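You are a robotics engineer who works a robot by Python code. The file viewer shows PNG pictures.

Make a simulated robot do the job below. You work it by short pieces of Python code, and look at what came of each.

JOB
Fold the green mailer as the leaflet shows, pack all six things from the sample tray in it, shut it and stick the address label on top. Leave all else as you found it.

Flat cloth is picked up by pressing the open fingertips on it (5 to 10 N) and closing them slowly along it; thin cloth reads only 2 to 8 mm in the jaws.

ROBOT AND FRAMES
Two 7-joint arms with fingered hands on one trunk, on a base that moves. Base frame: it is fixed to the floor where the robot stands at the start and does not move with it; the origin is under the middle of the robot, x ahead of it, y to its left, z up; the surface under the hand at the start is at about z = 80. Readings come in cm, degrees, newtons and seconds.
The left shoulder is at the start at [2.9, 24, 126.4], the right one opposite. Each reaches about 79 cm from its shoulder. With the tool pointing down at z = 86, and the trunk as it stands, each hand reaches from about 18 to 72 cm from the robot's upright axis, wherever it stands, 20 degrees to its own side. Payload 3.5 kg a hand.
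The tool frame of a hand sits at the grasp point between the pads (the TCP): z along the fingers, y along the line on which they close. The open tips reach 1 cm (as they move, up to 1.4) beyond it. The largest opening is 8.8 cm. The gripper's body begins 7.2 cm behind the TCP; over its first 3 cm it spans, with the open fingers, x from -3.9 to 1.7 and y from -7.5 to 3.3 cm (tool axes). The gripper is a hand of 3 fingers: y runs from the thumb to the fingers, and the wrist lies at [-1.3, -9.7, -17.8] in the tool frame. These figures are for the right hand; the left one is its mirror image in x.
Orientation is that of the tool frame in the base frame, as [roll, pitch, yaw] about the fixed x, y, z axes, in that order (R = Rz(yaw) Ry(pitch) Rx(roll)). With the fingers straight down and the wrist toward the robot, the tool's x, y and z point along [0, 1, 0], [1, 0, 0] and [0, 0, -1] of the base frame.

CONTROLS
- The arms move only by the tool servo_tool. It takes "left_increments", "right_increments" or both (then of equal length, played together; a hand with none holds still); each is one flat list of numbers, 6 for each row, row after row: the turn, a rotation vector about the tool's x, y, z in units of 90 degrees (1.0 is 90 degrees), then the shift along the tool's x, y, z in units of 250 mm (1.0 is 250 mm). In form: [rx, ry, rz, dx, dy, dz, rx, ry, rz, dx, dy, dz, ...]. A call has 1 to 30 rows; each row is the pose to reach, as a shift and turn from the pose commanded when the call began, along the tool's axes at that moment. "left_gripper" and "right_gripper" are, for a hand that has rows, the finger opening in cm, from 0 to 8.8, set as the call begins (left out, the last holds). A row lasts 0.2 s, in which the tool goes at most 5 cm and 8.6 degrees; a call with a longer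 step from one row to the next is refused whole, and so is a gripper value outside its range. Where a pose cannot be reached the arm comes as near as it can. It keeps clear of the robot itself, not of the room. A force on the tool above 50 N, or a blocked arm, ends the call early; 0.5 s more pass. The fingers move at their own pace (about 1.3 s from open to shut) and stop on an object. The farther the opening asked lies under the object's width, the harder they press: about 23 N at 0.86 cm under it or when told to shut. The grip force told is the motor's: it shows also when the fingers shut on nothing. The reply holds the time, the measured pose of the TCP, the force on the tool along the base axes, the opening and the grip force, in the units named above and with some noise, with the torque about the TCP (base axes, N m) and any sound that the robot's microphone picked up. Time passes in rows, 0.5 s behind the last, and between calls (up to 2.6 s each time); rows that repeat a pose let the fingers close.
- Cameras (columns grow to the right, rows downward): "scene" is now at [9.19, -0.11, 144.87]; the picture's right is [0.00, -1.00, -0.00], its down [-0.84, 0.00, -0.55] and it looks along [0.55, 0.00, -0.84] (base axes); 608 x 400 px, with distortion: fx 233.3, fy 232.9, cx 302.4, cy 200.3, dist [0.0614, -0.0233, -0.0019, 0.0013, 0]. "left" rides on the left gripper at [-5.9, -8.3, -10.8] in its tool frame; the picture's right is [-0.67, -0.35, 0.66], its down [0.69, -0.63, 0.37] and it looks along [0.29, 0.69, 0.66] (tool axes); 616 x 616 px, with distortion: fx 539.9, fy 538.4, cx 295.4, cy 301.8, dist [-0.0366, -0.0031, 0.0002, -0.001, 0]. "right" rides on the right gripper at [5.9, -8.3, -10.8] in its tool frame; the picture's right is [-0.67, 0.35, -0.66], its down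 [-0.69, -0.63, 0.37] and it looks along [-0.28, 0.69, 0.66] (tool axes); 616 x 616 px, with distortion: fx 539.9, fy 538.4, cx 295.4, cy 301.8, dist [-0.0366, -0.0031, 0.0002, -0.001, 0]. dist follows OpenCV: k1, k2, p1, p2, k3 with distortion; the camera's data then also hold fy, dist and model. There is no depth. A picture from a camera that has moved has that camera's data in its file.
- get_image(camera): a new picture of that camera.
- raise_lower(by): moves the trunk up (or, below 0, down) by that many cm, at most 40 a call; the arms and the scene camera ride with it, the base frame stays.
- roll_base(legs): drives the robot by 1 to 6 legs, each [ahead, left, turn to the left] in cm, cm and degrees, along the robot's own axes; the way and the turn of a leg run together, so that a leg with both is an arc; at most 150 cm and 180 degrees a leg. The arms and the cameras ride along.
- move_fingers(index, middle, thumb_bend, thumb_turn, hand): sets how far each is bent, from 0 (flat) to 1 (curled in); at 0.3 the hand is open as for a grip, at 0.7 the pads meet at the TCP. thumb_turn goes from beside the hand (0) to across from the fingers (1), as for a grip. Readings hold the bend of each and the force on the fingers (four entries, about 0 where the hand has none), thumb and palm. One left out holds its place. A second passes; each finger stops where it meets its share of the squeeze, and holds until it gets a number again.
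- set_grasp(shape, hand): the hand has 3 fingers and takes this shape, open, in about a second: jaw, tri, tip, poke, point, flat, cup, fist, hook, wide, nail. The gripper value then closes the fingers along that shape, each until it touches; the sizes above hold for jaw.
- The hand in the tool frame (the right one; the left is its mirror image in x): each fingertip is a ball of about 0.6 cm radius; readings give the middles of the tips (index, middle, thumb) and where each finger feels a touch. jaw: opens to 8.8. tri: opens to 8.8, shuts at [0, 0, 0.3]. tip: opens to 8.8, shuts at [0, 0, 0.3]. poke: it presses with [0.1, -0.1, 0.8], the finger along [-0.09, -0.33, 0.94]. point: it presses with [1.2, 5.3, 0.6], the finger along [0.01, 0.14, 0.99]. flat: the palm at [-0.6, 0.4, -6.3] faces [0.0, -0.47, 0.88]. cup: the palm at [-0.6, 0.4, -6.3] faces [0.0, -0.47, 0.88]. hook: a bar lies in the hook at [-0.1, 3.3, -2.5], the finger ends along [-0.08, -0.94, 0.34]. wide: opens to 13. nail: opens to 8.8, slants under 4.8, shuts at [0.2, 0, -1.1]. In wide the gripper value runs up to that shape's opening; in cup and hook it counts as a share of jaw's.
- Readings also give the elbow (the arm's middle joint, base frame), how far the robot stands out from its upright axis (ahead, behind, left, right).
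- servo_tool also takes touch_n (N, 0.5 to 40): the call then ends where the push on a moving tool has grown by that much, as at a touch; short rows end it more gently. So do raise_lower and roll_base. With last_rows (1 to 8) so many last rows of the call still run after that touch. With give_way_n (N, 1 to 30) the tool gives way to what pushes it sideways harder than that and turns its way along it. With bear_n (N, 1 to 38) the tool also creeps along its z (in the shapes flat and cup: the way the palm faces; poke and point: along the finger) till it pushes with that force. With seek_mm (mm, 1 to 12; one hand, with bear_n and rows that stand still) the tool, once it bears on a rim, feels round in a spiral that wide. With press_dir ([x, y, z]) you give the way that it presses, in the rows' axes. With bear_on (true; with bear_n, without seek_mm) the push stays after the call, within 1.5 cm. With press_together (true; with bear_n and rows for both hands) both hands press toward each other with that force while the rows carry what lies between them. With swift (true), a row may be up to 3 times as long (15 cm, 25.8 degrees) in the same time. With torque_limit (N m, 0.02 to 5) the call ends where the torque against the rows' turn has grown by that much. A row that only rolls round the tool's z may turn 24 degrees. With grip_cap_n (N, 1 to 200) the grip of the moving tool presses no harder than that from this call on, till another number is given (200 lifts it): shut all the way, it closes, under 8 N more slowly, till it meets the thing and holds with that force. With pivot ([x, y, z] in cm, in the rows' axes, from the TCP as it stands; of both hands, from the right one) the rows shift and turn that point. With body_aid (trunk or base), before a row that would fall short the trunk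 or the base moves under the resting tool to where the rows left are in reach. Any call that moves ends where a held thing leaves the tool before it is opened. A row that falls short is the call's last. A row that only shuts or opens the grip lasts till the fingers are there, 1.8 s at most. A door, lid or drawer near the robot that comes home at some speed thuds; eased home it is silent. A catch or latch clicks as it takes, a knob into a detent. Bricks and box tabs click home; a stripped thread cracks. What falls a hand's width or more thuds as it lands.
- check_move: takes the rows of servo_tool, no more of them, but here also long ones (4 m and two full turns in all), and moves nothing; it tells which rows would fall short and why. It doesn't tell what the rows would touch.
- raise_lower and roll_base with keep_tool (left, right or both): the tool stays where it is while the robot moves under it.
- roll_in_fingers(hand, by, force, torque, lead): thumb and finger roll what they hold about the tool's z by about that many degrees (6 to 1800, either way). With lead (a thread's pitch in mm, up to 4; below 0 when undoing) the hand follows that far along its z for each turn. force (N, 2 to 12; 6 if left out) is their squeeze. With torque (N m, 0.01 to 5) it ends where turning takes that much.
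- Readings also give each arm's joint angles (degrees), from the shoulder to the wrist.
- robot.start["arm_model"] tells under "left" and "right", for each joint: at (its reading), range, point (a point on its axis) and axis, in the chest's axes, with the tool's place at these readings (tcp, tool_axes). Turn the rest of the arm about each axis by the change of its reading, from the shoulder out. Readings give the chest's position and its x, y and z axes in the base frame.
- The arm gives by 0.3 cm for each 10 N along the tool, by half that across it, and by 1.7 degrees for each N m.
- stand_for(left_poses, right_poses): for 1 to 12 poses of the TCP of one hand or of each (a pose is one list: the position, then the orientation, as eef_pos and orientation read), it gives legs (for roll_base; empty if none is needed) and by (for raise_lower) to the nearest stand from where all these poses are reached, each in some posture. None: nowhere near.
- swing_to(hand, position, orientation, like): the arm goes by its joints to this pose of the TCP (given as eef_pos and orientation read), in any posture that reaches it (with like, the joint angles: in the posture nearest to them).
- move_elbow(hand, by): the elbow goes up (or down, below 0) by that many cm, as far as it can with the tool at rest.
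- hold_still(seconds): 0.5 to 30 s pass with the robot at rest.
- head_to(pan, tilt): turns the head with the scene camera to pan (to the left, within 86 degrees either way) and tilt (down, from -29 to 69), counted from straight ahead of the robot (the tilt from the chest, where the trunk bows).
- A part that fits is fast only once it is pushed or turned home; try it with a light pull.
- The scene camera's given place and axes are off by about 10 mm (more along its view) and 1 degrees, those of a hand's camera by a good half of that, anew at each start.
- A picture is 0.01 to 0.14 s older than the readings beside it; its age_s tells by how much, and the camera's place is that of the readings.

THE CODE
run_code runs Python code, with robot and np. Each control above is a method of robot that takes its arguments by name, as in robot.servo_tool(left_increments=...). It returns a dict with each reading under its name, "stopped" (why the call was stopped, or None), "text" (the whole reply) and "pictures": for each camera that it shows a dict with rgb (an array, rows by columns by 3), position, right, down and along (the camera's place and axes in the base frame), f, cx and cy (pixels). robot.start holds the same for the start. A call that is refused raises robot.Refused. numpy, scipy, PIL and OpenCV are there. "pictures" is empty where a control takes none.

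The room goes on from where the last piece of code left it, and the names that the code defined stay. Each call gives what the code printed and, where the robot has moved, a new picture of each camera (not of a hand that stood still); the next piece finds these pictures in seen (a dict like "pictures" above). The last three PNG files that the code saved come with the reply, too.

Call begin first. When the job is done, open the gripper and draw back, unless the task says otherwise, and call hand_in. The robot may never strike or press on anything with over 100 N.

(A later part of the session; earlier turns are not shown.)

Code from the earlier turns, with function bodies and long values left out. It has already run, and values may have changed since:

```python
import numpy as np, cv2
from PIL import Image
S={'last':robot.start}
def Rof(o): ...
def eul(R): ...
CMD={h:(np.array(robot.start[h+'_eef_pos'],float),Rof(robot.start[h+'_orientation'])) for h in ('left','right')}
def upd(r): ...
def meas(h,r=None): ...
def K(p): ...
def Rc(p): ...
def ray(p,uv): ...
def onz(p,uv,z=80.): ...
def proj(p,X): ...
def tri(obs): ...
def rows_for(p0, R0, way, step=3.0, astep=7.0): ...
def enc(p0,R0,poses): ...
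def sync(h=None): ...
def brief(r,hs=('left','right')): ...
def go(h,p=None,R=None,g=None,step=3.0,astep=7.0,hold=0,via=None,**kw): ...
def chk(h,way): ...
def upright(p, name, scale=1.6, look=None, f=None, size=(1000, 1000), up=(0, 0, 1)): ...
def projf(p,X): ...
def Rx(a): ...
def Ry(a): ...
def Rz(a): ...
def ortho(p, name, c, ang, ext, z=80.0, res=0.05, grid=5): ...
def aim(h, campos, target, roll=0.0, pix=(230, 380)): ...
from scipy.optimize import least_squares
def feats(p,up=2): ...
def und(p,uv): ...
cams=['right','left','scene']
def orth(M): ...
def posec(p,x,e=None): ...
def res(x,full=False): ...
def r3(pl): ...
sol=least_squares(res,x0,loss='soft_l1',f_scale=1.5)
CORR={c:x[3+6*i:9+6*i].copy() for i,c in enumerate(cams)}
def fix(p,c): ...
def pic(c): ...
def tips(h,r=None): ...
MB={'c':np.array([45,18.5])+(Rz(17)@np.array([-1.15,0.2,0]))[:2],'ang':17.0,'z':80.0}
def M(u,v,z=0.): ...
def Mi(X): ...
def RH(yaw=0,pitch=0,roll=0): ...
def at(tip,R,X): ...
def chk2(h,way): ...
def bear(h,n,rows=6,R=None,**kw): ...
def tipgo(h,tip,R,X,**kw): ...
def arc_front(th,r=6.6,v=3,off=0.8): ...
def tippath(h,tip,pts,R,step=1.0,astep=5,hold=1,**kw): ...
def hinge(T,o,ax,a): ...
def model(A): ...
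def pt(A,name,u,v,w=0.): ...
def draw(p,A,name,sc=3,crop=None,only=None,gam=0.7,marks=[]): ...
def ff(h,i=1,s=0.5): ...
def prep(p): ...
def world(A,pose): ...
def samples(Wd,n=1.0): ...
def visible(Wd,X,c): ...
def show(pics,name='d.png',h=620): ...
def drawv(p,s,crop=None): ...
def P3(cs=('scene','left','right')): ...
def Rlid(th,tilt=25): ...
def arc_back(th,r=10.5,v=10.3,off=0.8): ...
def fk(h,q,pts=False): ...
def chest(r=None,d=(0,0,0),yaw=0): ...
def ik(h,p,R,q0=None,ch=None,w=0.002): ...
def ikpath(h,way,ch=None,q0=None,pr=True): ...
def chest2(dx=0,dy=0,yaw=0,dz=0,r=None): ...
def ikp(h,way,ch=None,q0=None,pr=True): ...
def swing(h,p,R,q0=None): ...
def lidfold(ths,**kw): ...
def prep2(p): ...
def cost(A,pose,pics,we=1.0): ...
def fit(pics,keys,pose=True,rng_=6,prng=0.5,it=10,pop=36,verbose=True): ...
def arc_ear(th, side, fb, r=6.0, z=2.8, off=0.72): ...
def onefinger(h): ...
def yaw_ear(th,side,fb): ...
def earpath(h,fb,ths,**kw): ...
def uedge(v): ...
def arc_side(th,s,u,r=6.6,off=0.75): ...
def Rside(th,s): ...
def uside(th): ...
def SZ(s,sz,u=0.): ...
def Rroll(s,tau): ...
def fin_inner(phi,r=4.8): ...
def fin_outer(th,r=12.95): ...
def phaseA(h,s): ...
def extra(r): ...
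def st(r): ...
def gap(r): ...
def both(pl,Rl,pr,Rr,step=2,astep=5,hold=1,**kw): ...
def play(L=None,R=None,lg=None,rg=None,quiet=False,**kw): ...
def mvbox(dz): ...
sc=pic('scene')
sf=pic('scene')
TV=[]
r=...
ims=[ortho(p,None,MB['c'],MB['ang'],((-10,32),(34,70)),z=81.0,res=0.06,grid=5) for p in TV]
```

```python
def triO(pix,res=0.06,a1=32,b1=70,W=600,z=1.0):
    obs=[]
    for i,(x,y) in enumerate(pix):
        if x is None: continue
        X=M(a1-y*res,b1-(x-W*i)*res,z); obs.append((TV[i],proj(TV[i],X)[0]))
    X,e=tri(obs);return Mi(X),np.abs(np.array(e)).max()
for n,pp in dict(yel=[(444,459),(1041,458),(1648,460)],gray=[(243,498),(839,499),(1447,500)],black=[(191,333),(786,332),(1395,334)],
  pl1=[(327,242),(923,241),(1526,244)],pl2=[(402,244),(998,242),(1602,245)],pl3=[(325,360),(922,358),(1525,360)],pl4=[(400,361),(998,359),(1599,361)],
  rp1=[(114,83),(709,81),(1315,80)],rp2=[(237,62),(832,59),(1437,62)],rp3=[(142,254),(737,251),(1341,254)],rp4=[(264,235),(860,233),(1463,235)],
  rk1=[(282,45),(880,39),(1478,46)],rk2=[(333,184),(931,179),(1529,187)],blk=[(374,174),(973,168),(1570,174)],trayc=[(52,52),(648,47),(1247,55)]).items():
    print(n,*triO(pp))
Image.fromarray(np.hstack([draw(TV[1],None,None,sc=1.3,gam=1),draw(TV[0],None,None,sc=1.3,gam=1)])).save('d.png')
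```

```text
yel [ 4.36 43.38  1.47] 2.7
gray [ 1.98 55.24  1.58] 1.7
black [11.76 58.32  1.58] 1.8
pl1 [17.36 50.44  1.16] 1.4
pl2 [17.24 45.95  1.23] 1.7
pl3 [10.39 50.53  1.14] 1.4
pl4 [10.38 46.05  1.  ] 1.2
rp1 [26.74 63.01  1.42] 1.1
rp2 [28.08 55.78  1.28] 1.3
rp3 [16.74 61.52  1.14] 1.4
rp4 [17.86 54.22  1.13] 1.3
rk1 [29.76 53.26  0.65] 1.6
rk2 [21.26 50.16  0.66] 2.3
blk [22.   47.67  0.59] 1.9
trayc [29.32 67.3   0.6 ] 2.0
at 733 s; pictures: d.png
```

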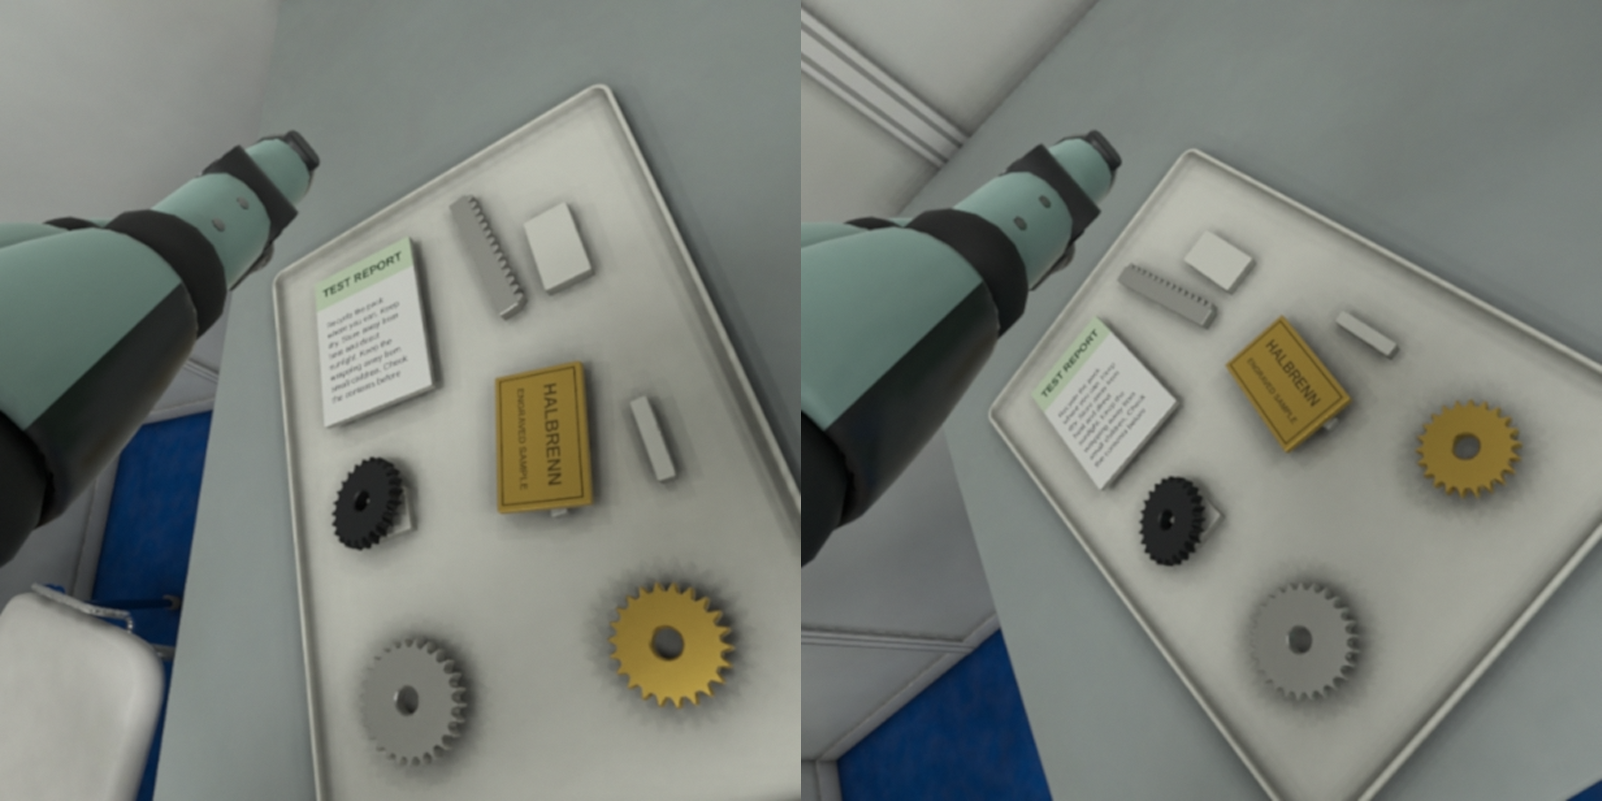

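```python
ITEMS=dict(report=((22.36,58.63,1.27),-81.4),plate=((13.85,48.25,1.25),-90.3),rack=((25.3,51.1,1.0),-70),gray=((2.0,55.25,1.45),-80),black=((11.8,58.25,1.5),-50),yellow=((4.36,43.38,1.4),-80))
wayT=[]
for k,(X,yw) in ITEMS.items(): wayT+=[(M(X[0],X[1],14),RH(yw)),(M(*X),RH(yw)),(M(X[0],X[1],14),RH(yw))]
wayT+=[(M(0,20,16),RH(-90)),(M(1,-4.8,14),RH(-90)),(M(1,-4.8,1.3),RH(-90))]
def chest3(dx,dy,yaw,low):
    c,C=chest2(dx,dy,yaw,0)
    if low:
        hd=S['last']['robot x, y, heading'][2]+yaw
        c=c+Rz(hd)@np.array([2.7,0,-10]);C=Rz(hd)@Ry(5.1)@Rz(-hd)@C
    return c,C
for a in [(8,0,-20,1),(8,5,-20,1),(6,5,-20,1),(8,5,-20,0),(10,8,-10,0)]:
    print(a,round(ikp('left',wayT,chest3(*a),q0=[15,40,0,110,100,-100,0],pr=False),1))
```

```text
(8, 0, -20, 1) 0.0
(8, 5, -20, 1) 0.0
(6, 5, -20, 1) 0.0
(8, 5, -20, 0) 1.9
(10, 8, -10, 0) 6.3
at 733 s; pictures: none, as the robot has not moved
```

```python
upd(robot.set_grasp(shape='jaw',hand='left'))
r=go('left',M(-2,52,28),RH(-45),g=8.8,quiet=True)
r=go('right',CMD['right'][0]+[0,0,10],quiet=True)
r=upd(robot.roll_base(legs=[[6,5,0],[0,0,-20]])); print(r['stopped'],Mi([*r['robot x, y, heading'][:2],80]),r['robot x, y, heading']); sync()
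r=upd(robot.raise_lower(by=-10));sync();print(r['stopped'],Mi(CMD['left'][0]),Mi(CMD['right'][0]),r['left_joint angles'],r['right_joint angles'])
X,yw=ITEMS['report']
chk2('left',[(M(X[0],X[1],12),RH(yw)),(M(*X),RH(yw))])
```

```text
None [-42.27  27.77   0.  ] [-6.19, 33.65, -5.7]
None [11.23 39.33 17.9 ] [-25.37 -37.54  16.02] [39.2, 87.4, -30.3, 115.5, 111.4, -61.8, 8.5] [-11.1, 75.1, 29.0, 90.9, 124.6, -85.1, -15.9]
every row is in reach
at 741 s; pictures: scene, right, left
```

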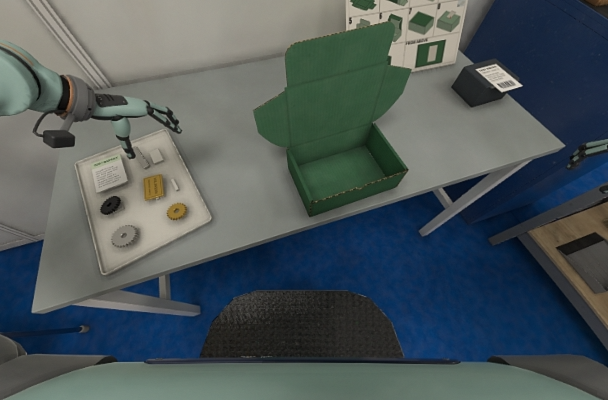

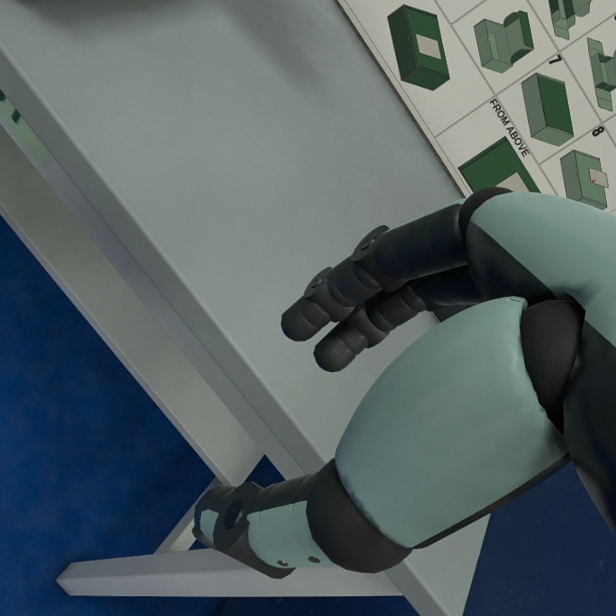

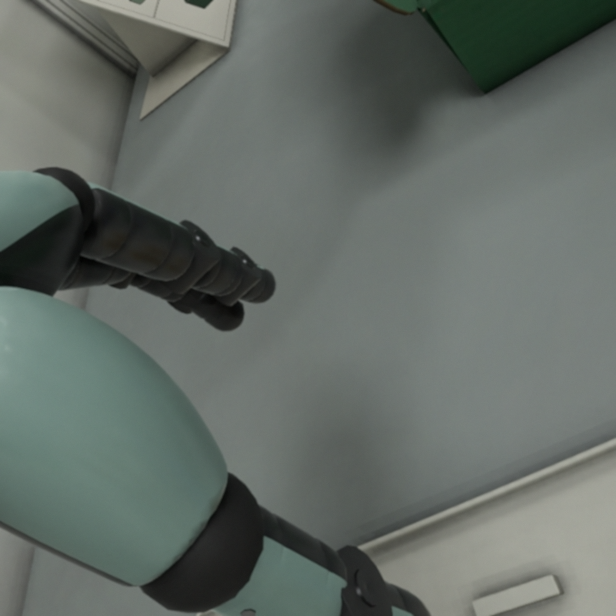

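```python
r=go('left',M(X[0],X[1],12),RH(yw),quiet=True)
r=go('left',M(X[0],X[1],3.5),RH(yw),step=2,hold=1)
print(Mi(tips('left')),r['left_joint angles'])
lp=pic('left');sc=pic('scene')
cs=[M(26.74,63.01,1.25),M(28.08,55.78,1.25),M(16.74,61.52,1.25),M(17.86,54.22,1.25)]
a=draw(lp,None,None,sc=1.2,gam=1,marks=cs+list(tips('left')))
b=draw(sc,None,None,sc=5,crop=(60,120,208,268),gam=1,marks=cs+list(tips('left')))
Image.fromarray(np.hstack([a[:739],b[:739]])).save('d.png')
```

```text
L pos [48.52, 79.86, 83.49] ori [-179.9, 0.2, 23.5] F [-0.5, -0.3, -0.4] w 8.12 gf 0.1
[[22.74 53.57  3.21]
 [24.11 53.61  3.12]
 [21.69 63.46  3.38]] [38.5, 65.7, -25.4, 47.8, 136.7, -91.7, -59.3]
at 748 s; pictures: scene, left, d.png
```

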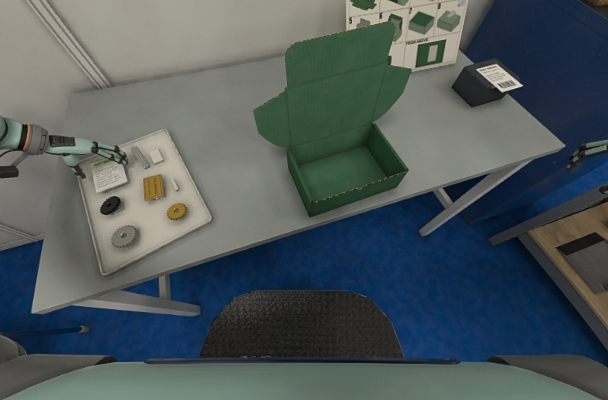

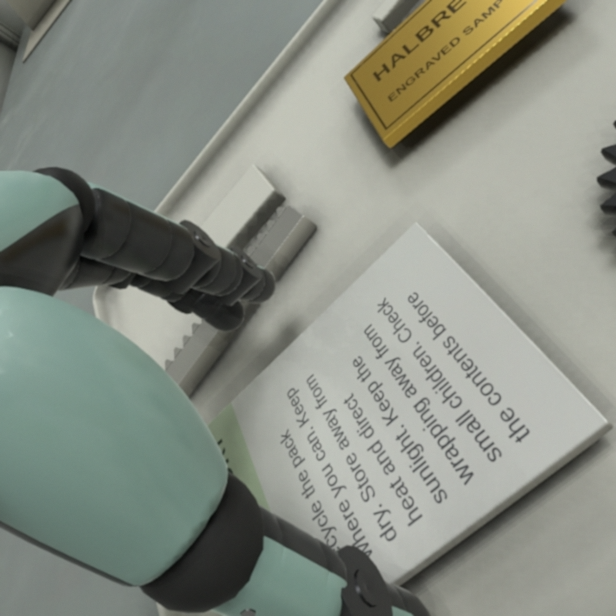

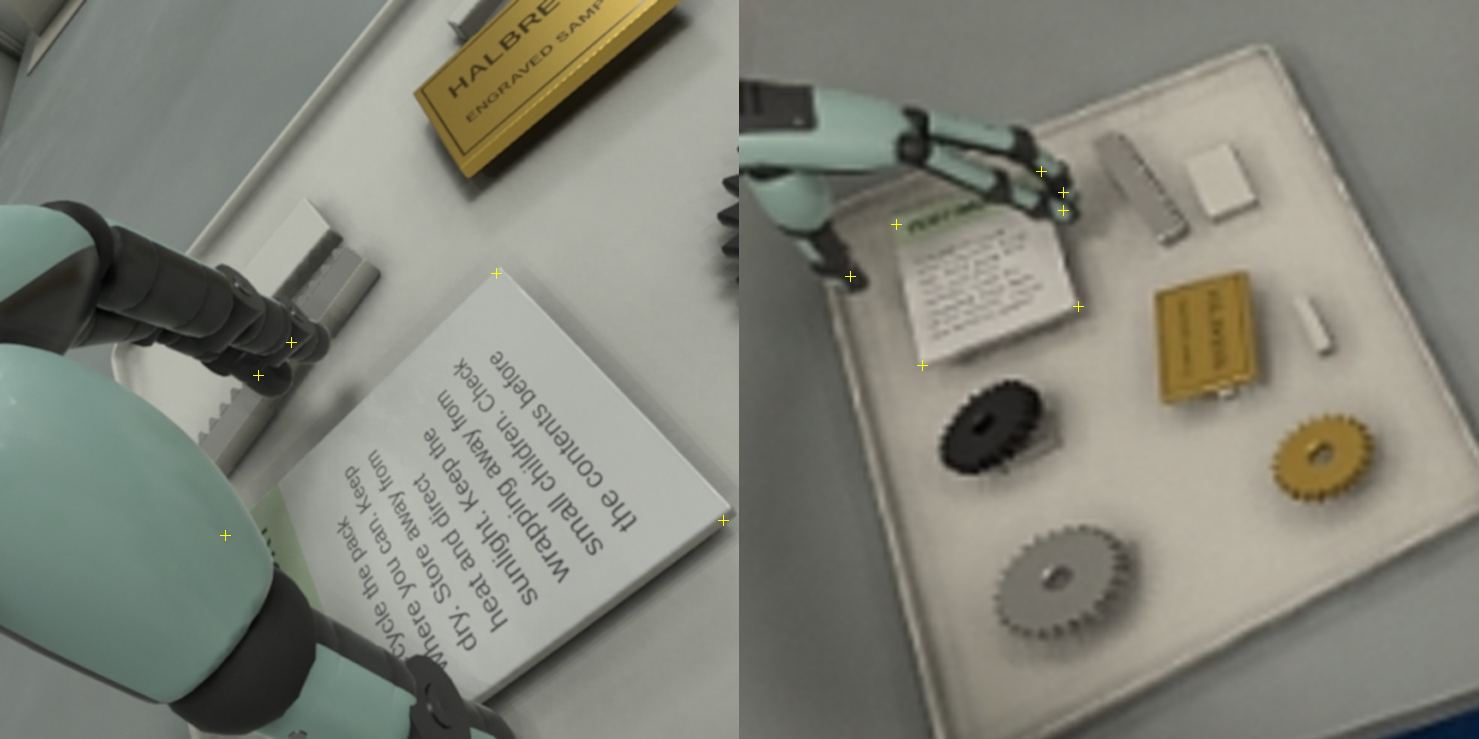

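```python
h='left'
def pick(X,R,g,cap=9,zpre=3.5):
    r=go(h,M(X[0],X[1],zpre),R,g=g,step=2,hold=1,quiet=True)
    r=go(h,M(*X),R,step=0.4,touch_n=3,quiet=True)
    print('down',Mi(tips(h)).round(2).tolist(),r[h+'_contact_force'])
    r=go(h,g=0,hold=10,grip_cap_n=cap)
    print('grip',Mi(tips(h)).round(2).tolist(),r[h+'_finger forces'],extra(r))
    r=go(h,CMD[h][0]+[0,0,3],step=0.6)
    print('lift',r[h+'_finger forces'],extra(r));return r
r=pick((22.2,58.7,1.27),RH(yw)@Rx(-1.3),8.8)
```

```text
down [[22.81, 53.59, 1.08], [24.18, 53.64, 0.99], [21.69, 63.56, 0.99]] [-0.1, 0.6, 0.5]
L pos [48.38, 79.8, 81.41] ori [178.8, 0.0, 23.5] F [-1.5, 0.7, 3.3] w 7.39 gf 9.2
grip [[22.44, 54.28, 0.98], [23.76, 54.67, 1.18], [21.66, 62.7, 1.01]] [2.0, 4.1, 0.1, 0.0, 9.4, 0.0] []
L pos [48.39, 79.76, 84.26] ori [178.5, 0.0, 23.7] F [-0.4, -0.1, 0.1] w 7.39 gf 9.1
lift [2.6, 4.7, 0.0, 0.0, 7.3, 0.0] []
at 756 s; pictures: scene, left
```

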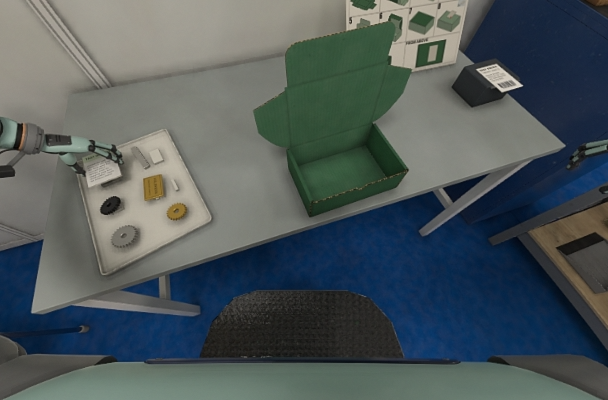

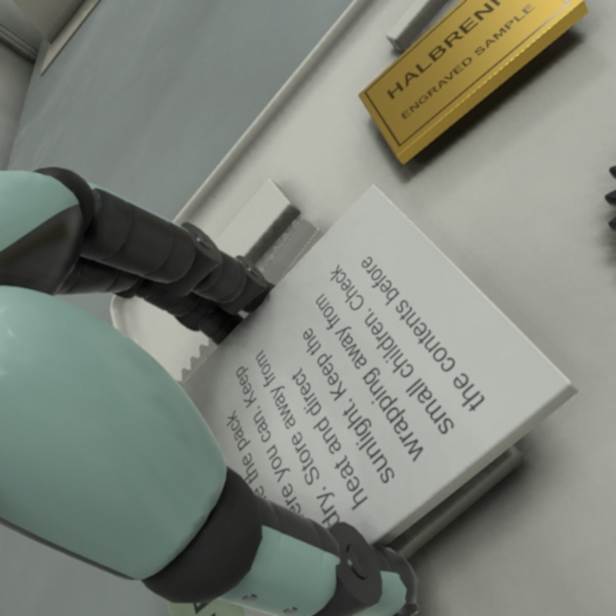

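```python
RPL=RH(-90)@Rx(-1.3)
def carry(X,R=None,zc=14):
    R=RPL if R is None else R
    p=Mi(CMD[h][0])
    r=go(h,M(X[0],X[1],zc),R,via=[(M(p[0],p[1],zc),CMD[h][1]),(M(min(X[0],0),32,zc),R),(M(min(X[0],0),X[1],zc),R)],step=2.0,astep=5,hold=1)
    print(r[h+'_finger forces'],extra(r));return r
def place(X,g,R=None,tn=3):
    R=CMD[h][1] if R is None else R
    r=go(h,M(X[0],X[1],X[2]+2),R,step=1.5,touch_n=4,quiet=True)
    if r['stopped']: return r
    r=go(h,M(*X),R,step=0.3,touch_n=tn,quiet=True)
    print('at',Mi(meas(h)[0]),r[h+'_contact_force'])
    r=go(h,g=g,hold=5,grip_cap_n=200);print(extra(r))
    r=go(h,CMD[h][0]+[0,0,2],step=0.7,quiet=True)
    r=go(h,M(min(X[0],0),X[1],14),step=2,quiet=True);return r
r=carry((1.0,-4.6))
r=place((1.0,-4.6,1.25),8.8)
```

```text
L pos [43.31, 13.39, 93.84] ori [179.0, 0.0, 14.4] F [-0.2, -0.3, 0.0] w 7.42 gf 9.1
[3.0, 4.2, 0.0, 0.1, 7.4, 0.0] []
at [ 0.76 -4.43  1.5 ] [-0.1, -0.4, -0.1]
L pos [43.64, 13.51, 81.51] ori [179.0, -0.1, 14.4] F [-0.5, 0.4, 1.0] w 8.16 gf 0.0
[]
at 781 s; pictures: scene, left
```

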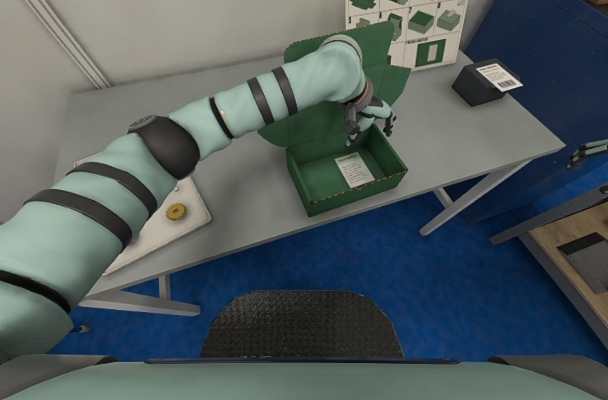

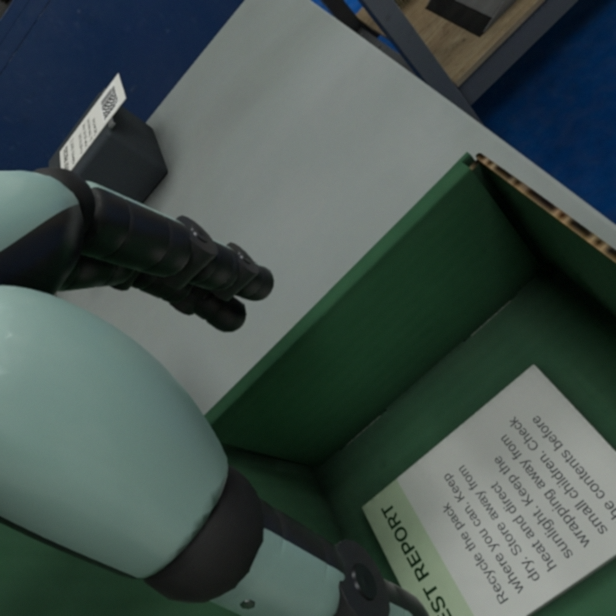

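```python
def toTray(X,R,g):
    p=Mi(CMD[h][0])
    return go(h,M(X[0],X[1],10),R,via=[(M(-1,p[1],14),CMD[h][1]),(M(-1,32,14),CMD[h][1])],g=g,step=3,quiet=True)
X,yw=ITEMS['plate'];R=RH(yw)@Rx(-0.8)
r=toTray(X,R,5.8)
r=pick((13.7,48.25,1.22),R,5.8,cap=9)
```

```text
L pos [42.59, 67.57, 81.41] ori [179.2, 0.0, 14.8] F [0.1, -0.1, 0.7] w 5.85 gf 0.1
STOPPED: stopped in row 6 (left hand): the force on the tool changed by as much as was asked; the commanded pose now lies on the row's line, as far along as the tool got
down [[13.05, 44.59, 1.08], [14.49, 44.63, 1.23], [13.57, 51.69, 1.11]] [0.1, -0.1, 0.7]
L pos [42.57, 67.66, 81.41] ori [179.3, 0.0, 14.8] F [-1.0, 1.2, 1.7] w 3.94 gf 8.6
grip [[13.03, 45.83, 1.19], [14.41, 45.7, 1.15], [13.56, 51.02, 1.18]] [4.8, 3.2, 0.0, 0.0, 10.6, 0.0] []
L pos [42.63, 67.69, 84.25] ori [179.2, 0.0, 14.8] F [-0.2, 0.0, -1.4] w 2.62 gf 9.0
lift [2.4, 0.6, 0.0, 0.0, 3.8, 0.0] []
at 796 s; pictures: scene, left
```

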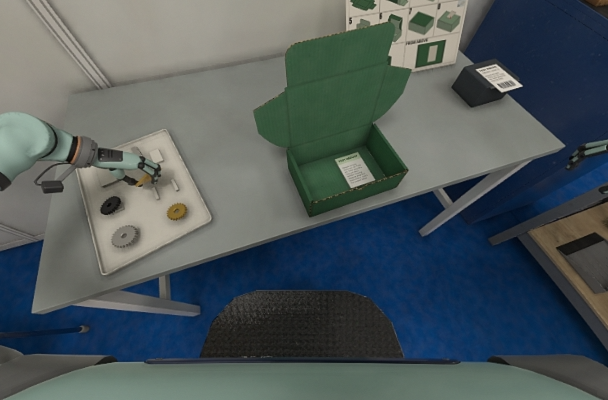

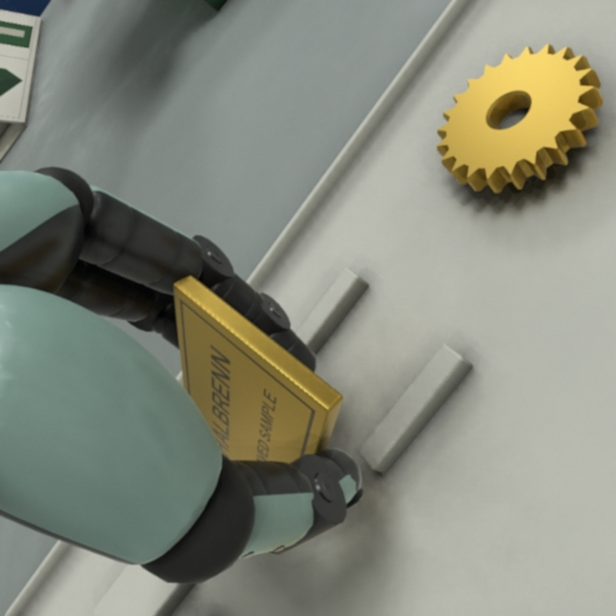

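```python
for k in range(3):
    r=upd(robot.hold_still(seconds=1.5));print(r['left_grip_width'],r['left_finger forces'],r['left_fingertips'],r.get('left_touch'),extra(r))
lp=pic('left');sc=pic('scene')
b=draw(sc,None,None,sc=9,crop=(110,140,190,210),gam=1)
Image.fromarray(np.hstack([lp['rgb'],b[:616]])).save('d.png')
```

```text
0.01 [0.1, 0.0, 0.0, 0.1, 0.0, 0.0] [[-0.53, 0.28, 0.4], [0.94, 0.18, 0.31], [0.02, -0.55, 0.26]] None []
0.01 [0.0, 0.0, 0.0, 0.0, 0.0, 0.1] [[-0.52, -0.08, 0.31], [0.94, 0.06, 0.29], [0.1, -0.44, 0.11]] None []
0.01 [0.1, 0.1, 0.0, 0.0, 0.1, 0.1] [[-0.54, 0.13, 0.44], [0.94, 0.06, 0.29], [0.07, -0.31, 0.21]] None []
at 801 s; pictures: scene, left, d.png
```

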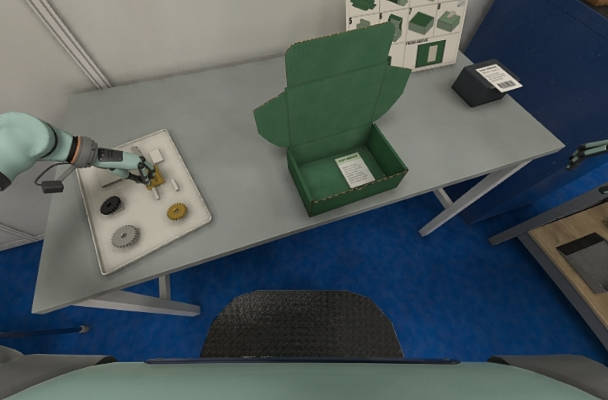

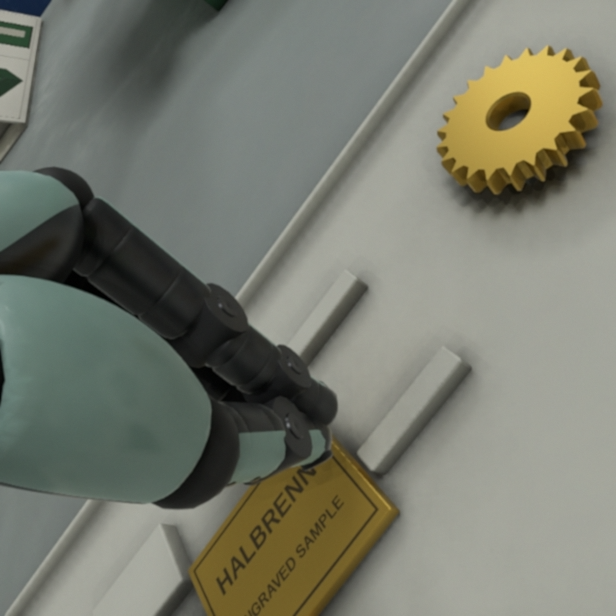

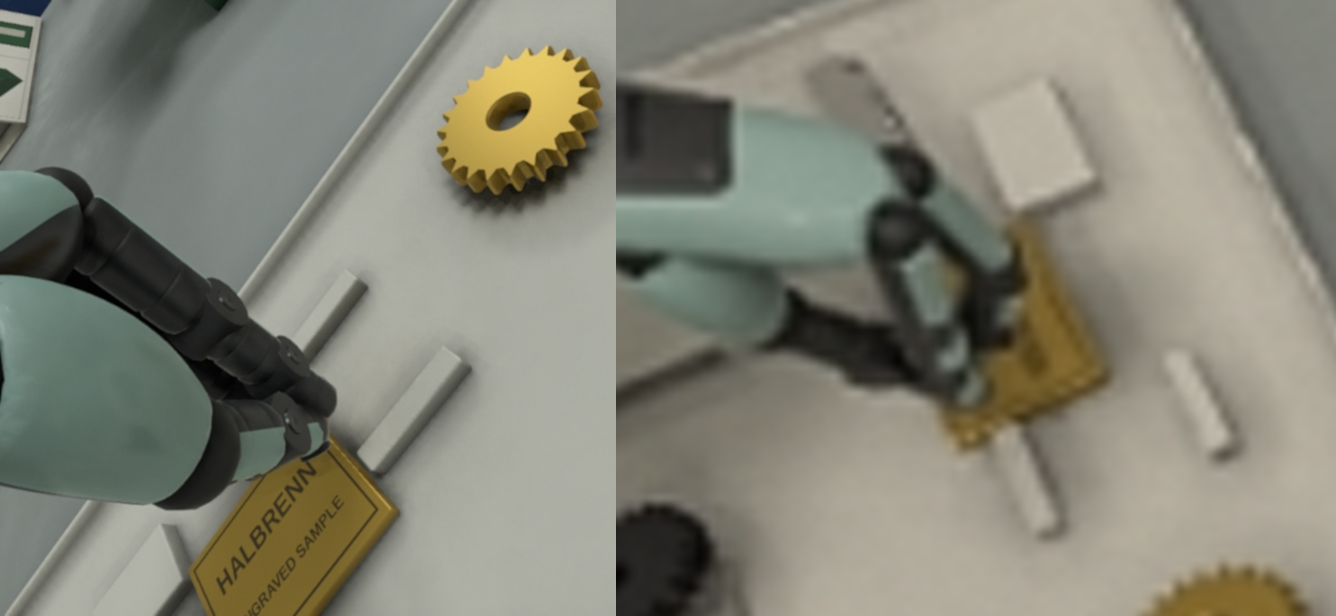

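```python
r=go(h,M(16,49,9),RH(-80),step=2,quiet=True,grip_cap_n=200)
upd(robot.set_grasp(shape='nail',hand=h))
ims=[]
for g in (6,5.5,4.8,4.2,3,2):
    r=go(h,g=g,hold=5,quiet=True);print(g,r['left_grip_width'],r['left_fingertips'])
    if g in (5.5,4.2,2): ims.append(pic('left')['rgb'][150:616,0:466])
Image.fromarray(np.hstack(ims)).save('d.png')
r=go(h,g=8,hold=4,quiet=True)
TV=[]
for cp,tg,ro in [(M(4,52,24),M(19,49,1),0),(M(12,62,22),M(19,49,1),0)]:
    p,R=aim('left',cp,tg,ro,pix=(420,330))
    t=chk('left',[(p,R)]);print(Mi(p),t[:40])
    if t.startswith('every'):
        r=go('left',p,R,hold=2,quiet=True);TV.append(pic('left'))
ims=[ortho(p,None,MB['c'],MB['ang'],((8,32),(40,62)),z=80.75,res=0.035,grid=2) for p in TV]
Image.fromarray(np.hstack(ims)).save('o.png')
```

```text
L pos [42.6, 67.69, 84.27] ori [179.2, 0.1, 14.8] F [0.4, -0.2, 0.2] w 0.01 gf 22.0
STOPPED: stopped in row 1 (left hand): the held thing left the tool; the commanded pose is now the measured one
6 5.94 [[0.1, 3.46, -0.23], [0.67, -0.29, -3.95], [-0.09, -3.59, -0.48]]
5.5 5.51 [[-0.04, 3.34, -0.7], [0.74, -0.27, -3.88], [-0.04, -3.4, -0.7]]
4.8 4.83 [[-0.02, 3.06, -1.0], [0.71, -0.3, -4.01], [-0.05, -3.06, -1.15]]
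4.2 4.22 [[0.01, 2.69, -1.16], [0.71, -0.3, -4.01], [-0.05, -2.84, -1.06]]
3 2.98 [[-0.1, 2.06, -1.1], [0.71, -0.3, -4.01], [0.01, -2.07, -1.08]]
2 1.94 [[-0.22, 1.56, -0.93], [0.74, -0.34, -3.89], [-0.15, -1.59, -1.07]]
[13.62 53.49 12.8 ] every row is in reach
left fingertips at
[19.42 55.29 11.04] every row is in reach
left fingertips at
at 822 s; pictures: scene, left, d.png, o.png
```

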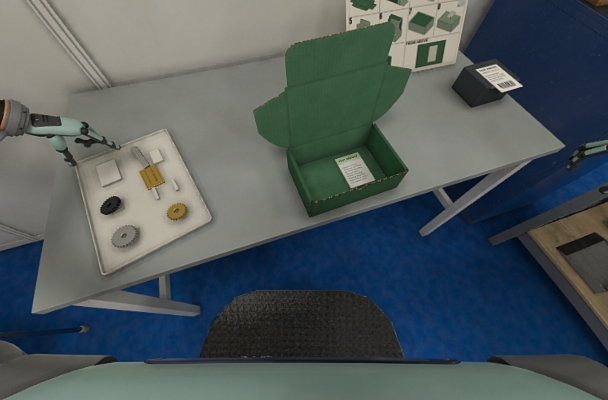

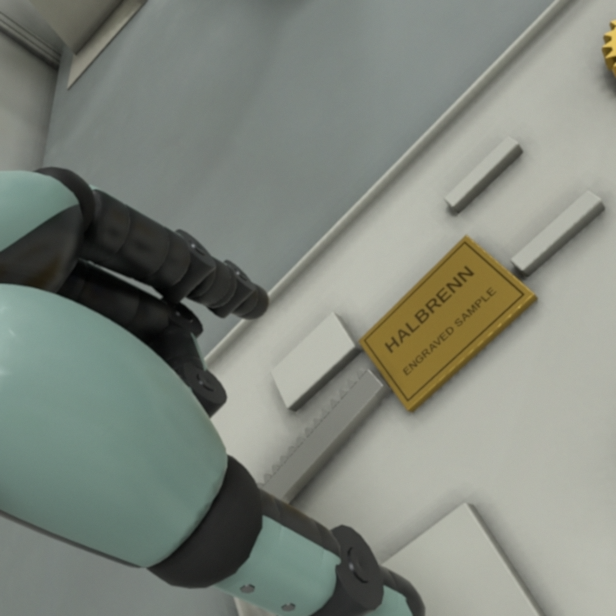

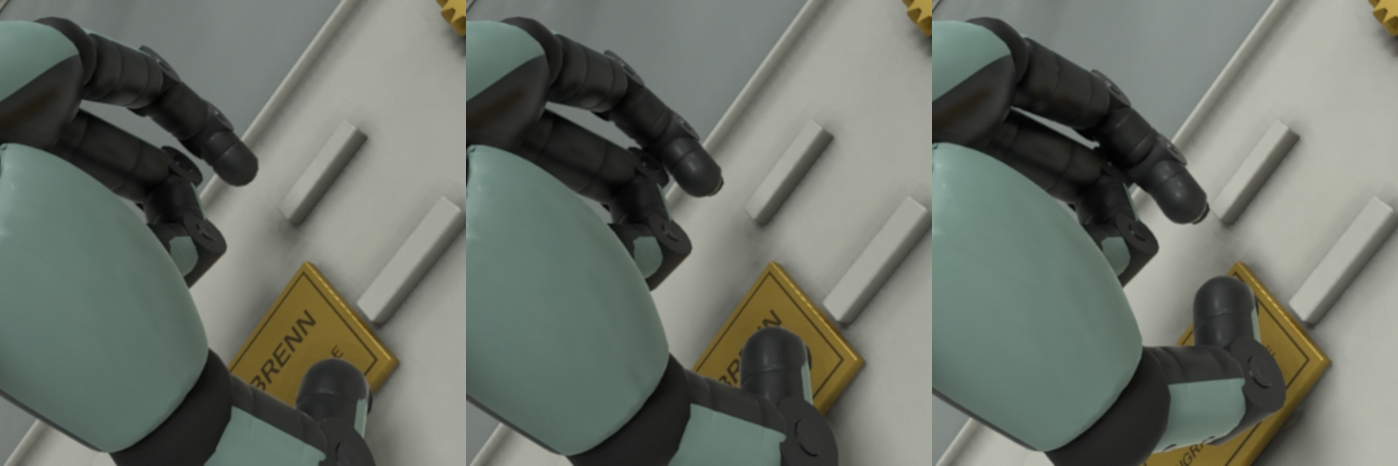

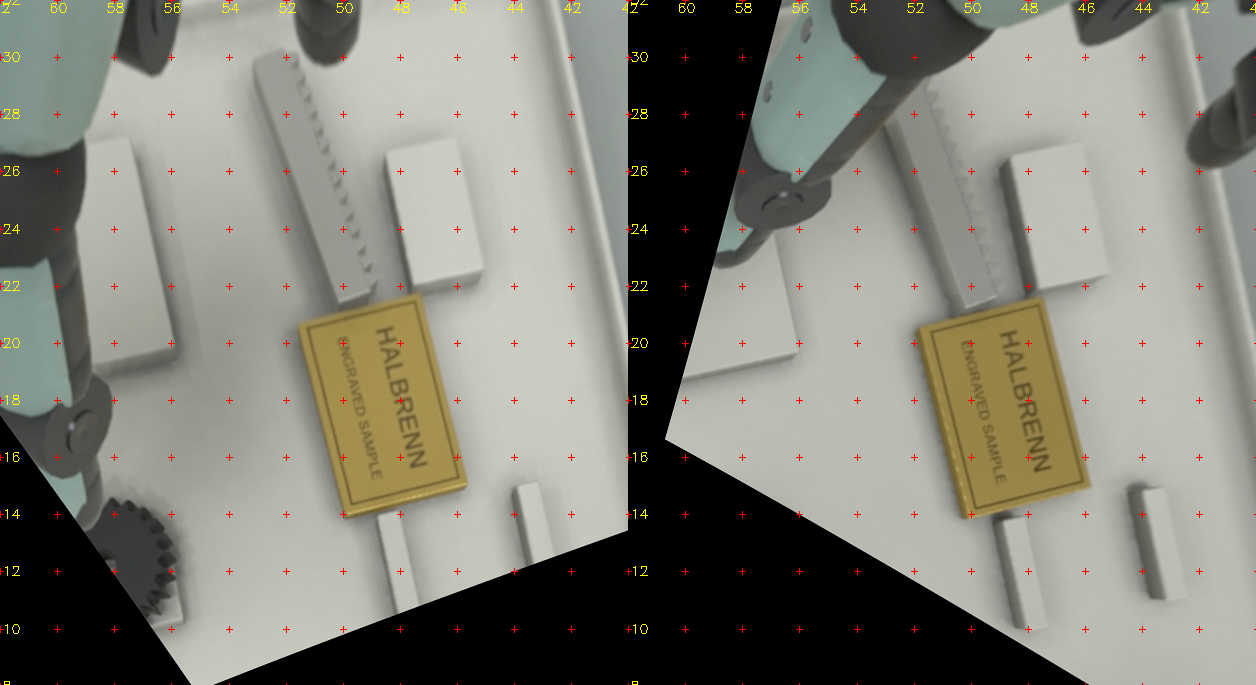

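```python
r=go(h,M(17.8,48.67,9),RH(-76),step=2,quiet=True)
TP=[];ims=[]
for g in (4.8,2.5):
    r=go(h,g=g,hold=6,quiet=True);raw=robot.get_image(camera='left');p=raw['pictures']['left'];r=upd(robot.hold_still(seconds=.5))
    T=tips(h,r);TP.append((p,T))
    q=fix(p,'left');im=draw(q,None,None,sc=2,gam=0.6)
    for t in T[[0,2]]:
        u=(proj(q,t)[0]+.5)*2-.5;rad=0.6*540/((t-q['position'])@q['along'])*2
        cv2.circle(im,(int(u[0]),int(u[1])),int(rad),(0,255,0),1);print(g,proj(q,t)[0],rad/2)
    ims.append(im[500:1200,300:900])
Image.fromarray(np.hstack(ims)).save('d.png')
```

```text
4.8 [221.15 322.46] 22.454839180563177
4.8 [301.84 523.69] 31.508128060325404
2.5 [233.65 347.19] 23.699003465603646
2.5 [287.72 473.07] 29.615067865405912
at 830 s; pictures: scene, left, d.png
```

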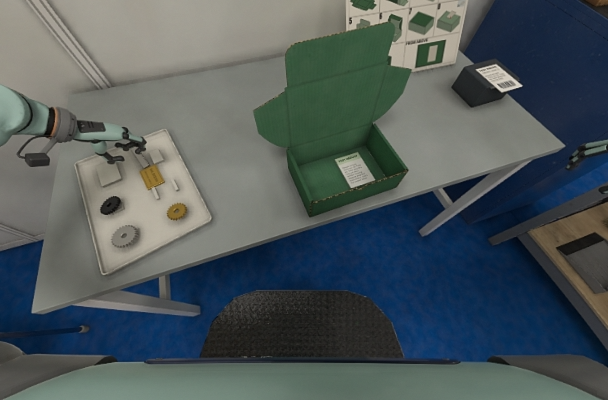

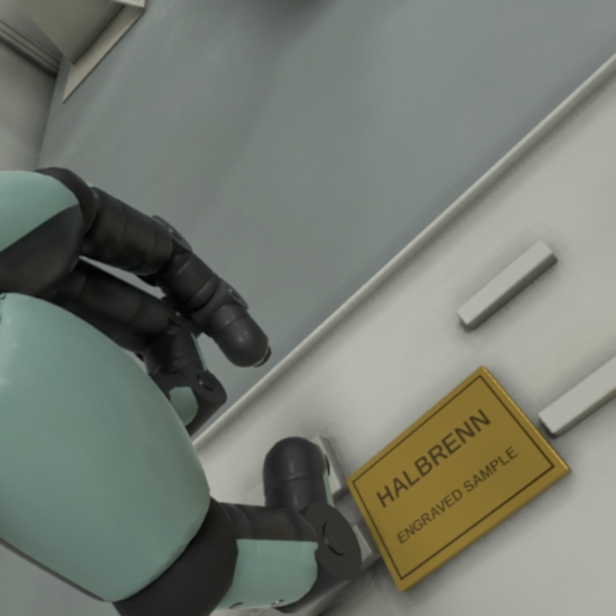

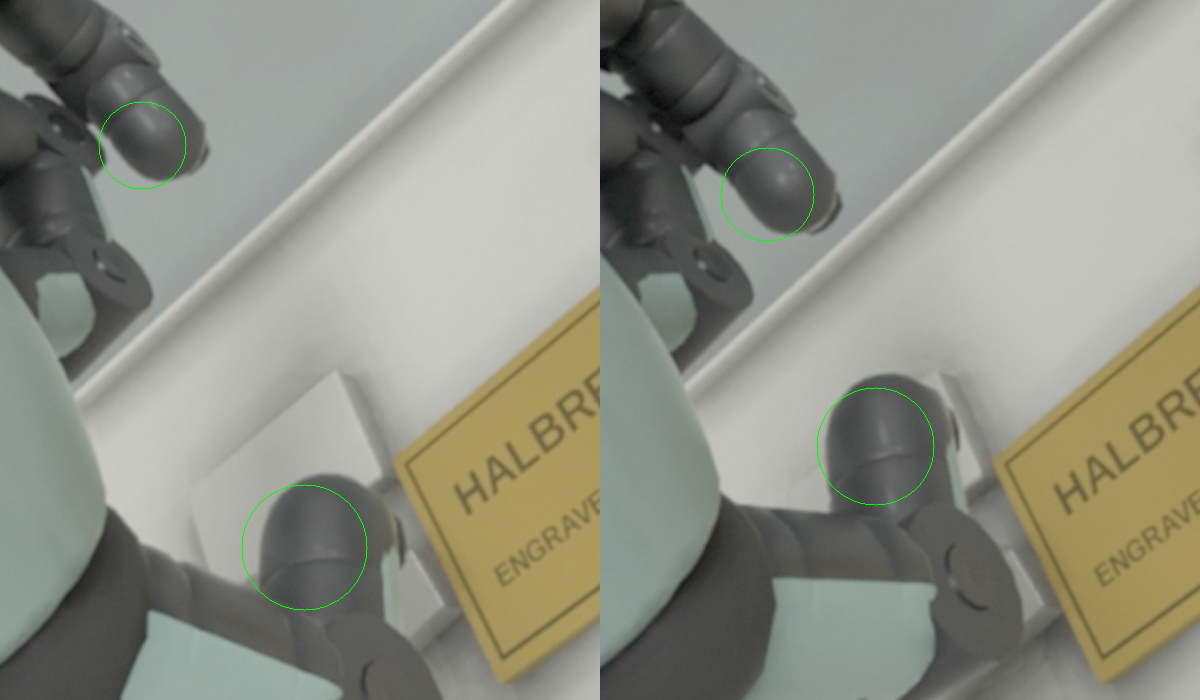

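```python
FO=[]
for (p,T),offs in zip(TP,[[(9,-3.5),(11.5,-4.5)],[(10,-4),(7,-6)]]):
    q=fix(p,'left')
    for t,o in zip(T[[0,2]],offs): FO.append((p,t,proj(q,t)[0]+np.array(o)))
def res2(x):
    out=[res(x)]
    for p,t,uv in FO:
        c,R=posec(p,x[9:15]);Y=(t-c)@R
        out.append((Y[:2]/Y[2]-und(p,np.array([uv]))[0])*p['f']/1.2)
    return np.concatenate(out)
sol2=least_squares(res2,sol.x,loss='soft_l1',f_scale=3)
print(CORR)
CORR={c:sol2.x[3+6*i:9+6*i].copy() for i,c in enumerate(cams)};print(CORR,res2(sol2.x)[-8:])
lp=pic('left')
for z in (0.7,0.8):
    C=np.array([Mi(onz(lp,uv,80+z)) for uv in [(484,367),(569,470),(401,585),(349,481)]]);print(z,C.round(2).tolist(),C.mean(0),np.degrees(np.arctan2(*(C[2]+C[3]-C[0]-C[1])[[1,0]])),np.linalg.norm(C[0]-C[1]),np.linalg.norm(C[0]-C[3]))
r=go(h,g=5.0,hold=4,quiet=True)
r=go(h,M(17.8,48.67,3),RH(-76),step=2,hold=1,quiet=True)
lp2=pic('left');Image.fromarray(draw(lp2,None,None,sc=1.5,gam=0.8)).save('d.png')
```

```text
{'right': array([ 0.09, -0.37,  0.09,  0.13,  0.02,  0.26]), 'left': array([-0.  ,  0.63, -0.46,  0.27, -0.04,  1.67]), 'scene': array([ 0.04,  0.28, -0.03, -0.04,  0.5 , -1.44])}
{'right': array([ 0.03, -0.4 ,  0.1 ,  0.17, -0.09,  0.24]), 'left': array([ 0.06,  0.78, -0.57,  0.03,  0.06,  1.62]), 'scene': array([ 0.04,  0.3 , -0.02, -0.15,  0.46, -1.5 ])} [-1.07  0.15 -0.76 -0.86 -1.55  0.35  2.54  0.85]
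0.7 [[15.21, 45.73, 0.7], [14.13, 50.04, 0.7], [20.84, 51.52, 0.7], [21.89, 47.44, 0.7]] [18.02 48.69  0.7 ] 13.41344877037303 4.443341432522627 6.894554264640416
0.8 [[15.18, 45.78, 0.8], [14.11, 50.07, 0.8], [20.78, 51.54, 0.8], [21.83, 47.48, 0.8]] [17.98 48.72  0.8 ] 13.413448770373032 4.41882921610944 6.856519643899753
at 832 s; pictures: scene, left, d.png
```

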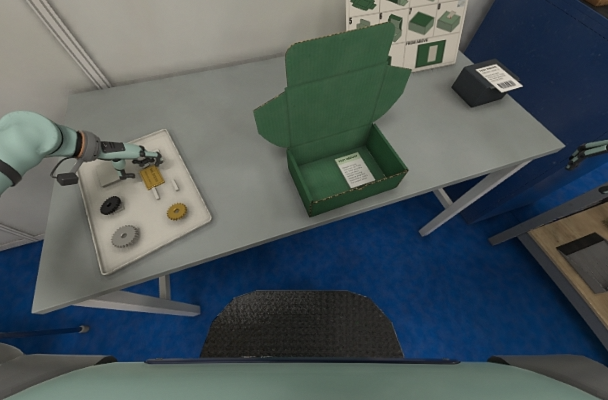

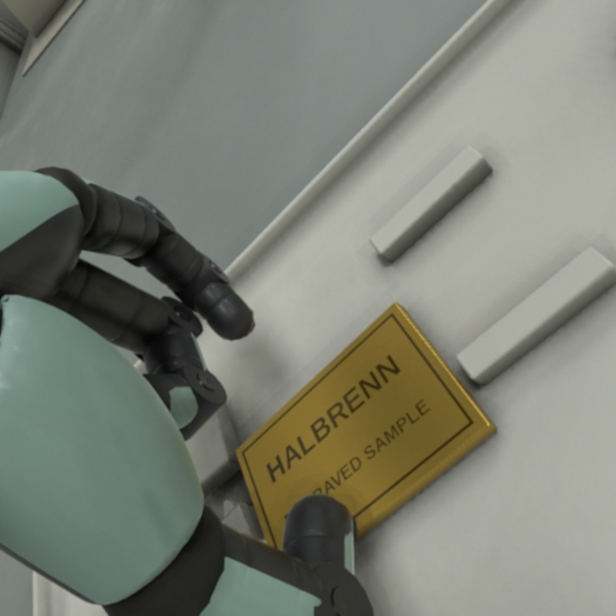

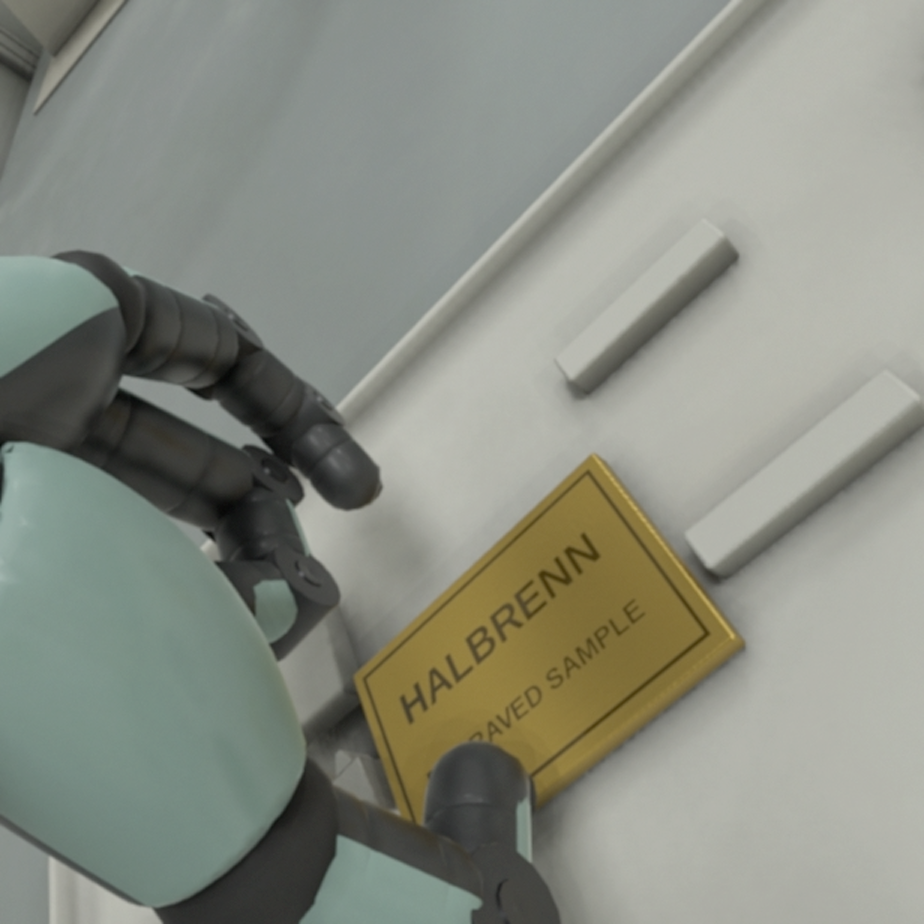

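```python
C=np.array([Mi(tri([(lp,a),(lp2,b)])[0]) for a,b in [((484,367),(396.5,303)),((568,468),(494,426)),((349,481),(237,451))]]);print(C)
z=C[:,2].mean()
C=np.array([Mi(onz(lp2,b,80+z)) for b in [(396.5,303),(494,426),(237,451)]]);cen=(C[1]+C[2])/2;ang=np.degrees(np.arctan2(*(C[2]-C[0])[[1,0]]));print(C,cen,ang)
T=np.array(S['last']['left_fingertips']);mid=(T[0]+T[2])/2;print(T,mid)
R=RH(-90+ang)
sync(h)
r=go(h,at([mid[0],mid[1],0],R,M(cen[0],cen[1],1.0)),R,step=0.6,hold=2)
print(Mi(tips(h)),Mi((tips(h)[0]+tips(h)[2])/2))
lp3=pic('left');Image.fromarray(draw(lp3,None,None,sc=1.5,gam=0.8)).save('d.png')
```

```text
[[15.28 45.5   0.26]
 [14.36 49.6  -0.73]
 [22.13 47.25  0.28]]
[[15.36 45.25 -0.06]
 [14.15 49.82 -0.06]
 [22.43 47.02 -0.06]] [18.29 48.42 -0.06] 14.073704032787724
[[ 0.02  3.12 -0.92]
 [ 0.69 -0.26 -3.88]
 [ 0.   -3.1  -0.89]] [ 0.01  0.01 -0.91]
L pos [47.11, 69.1, 81.01] ori [179.9, 0.1, 29.1] F [-0.1, 0.4, -1.0] w 4.98 gf 0.1
[[19.1  45.42  1.94]
 [18.92 48.86  4.89]
 [17.55 51.44  1.89]] [18.33 48.43  1.91]
at 834 s; pictures: scene, left, d.png
```

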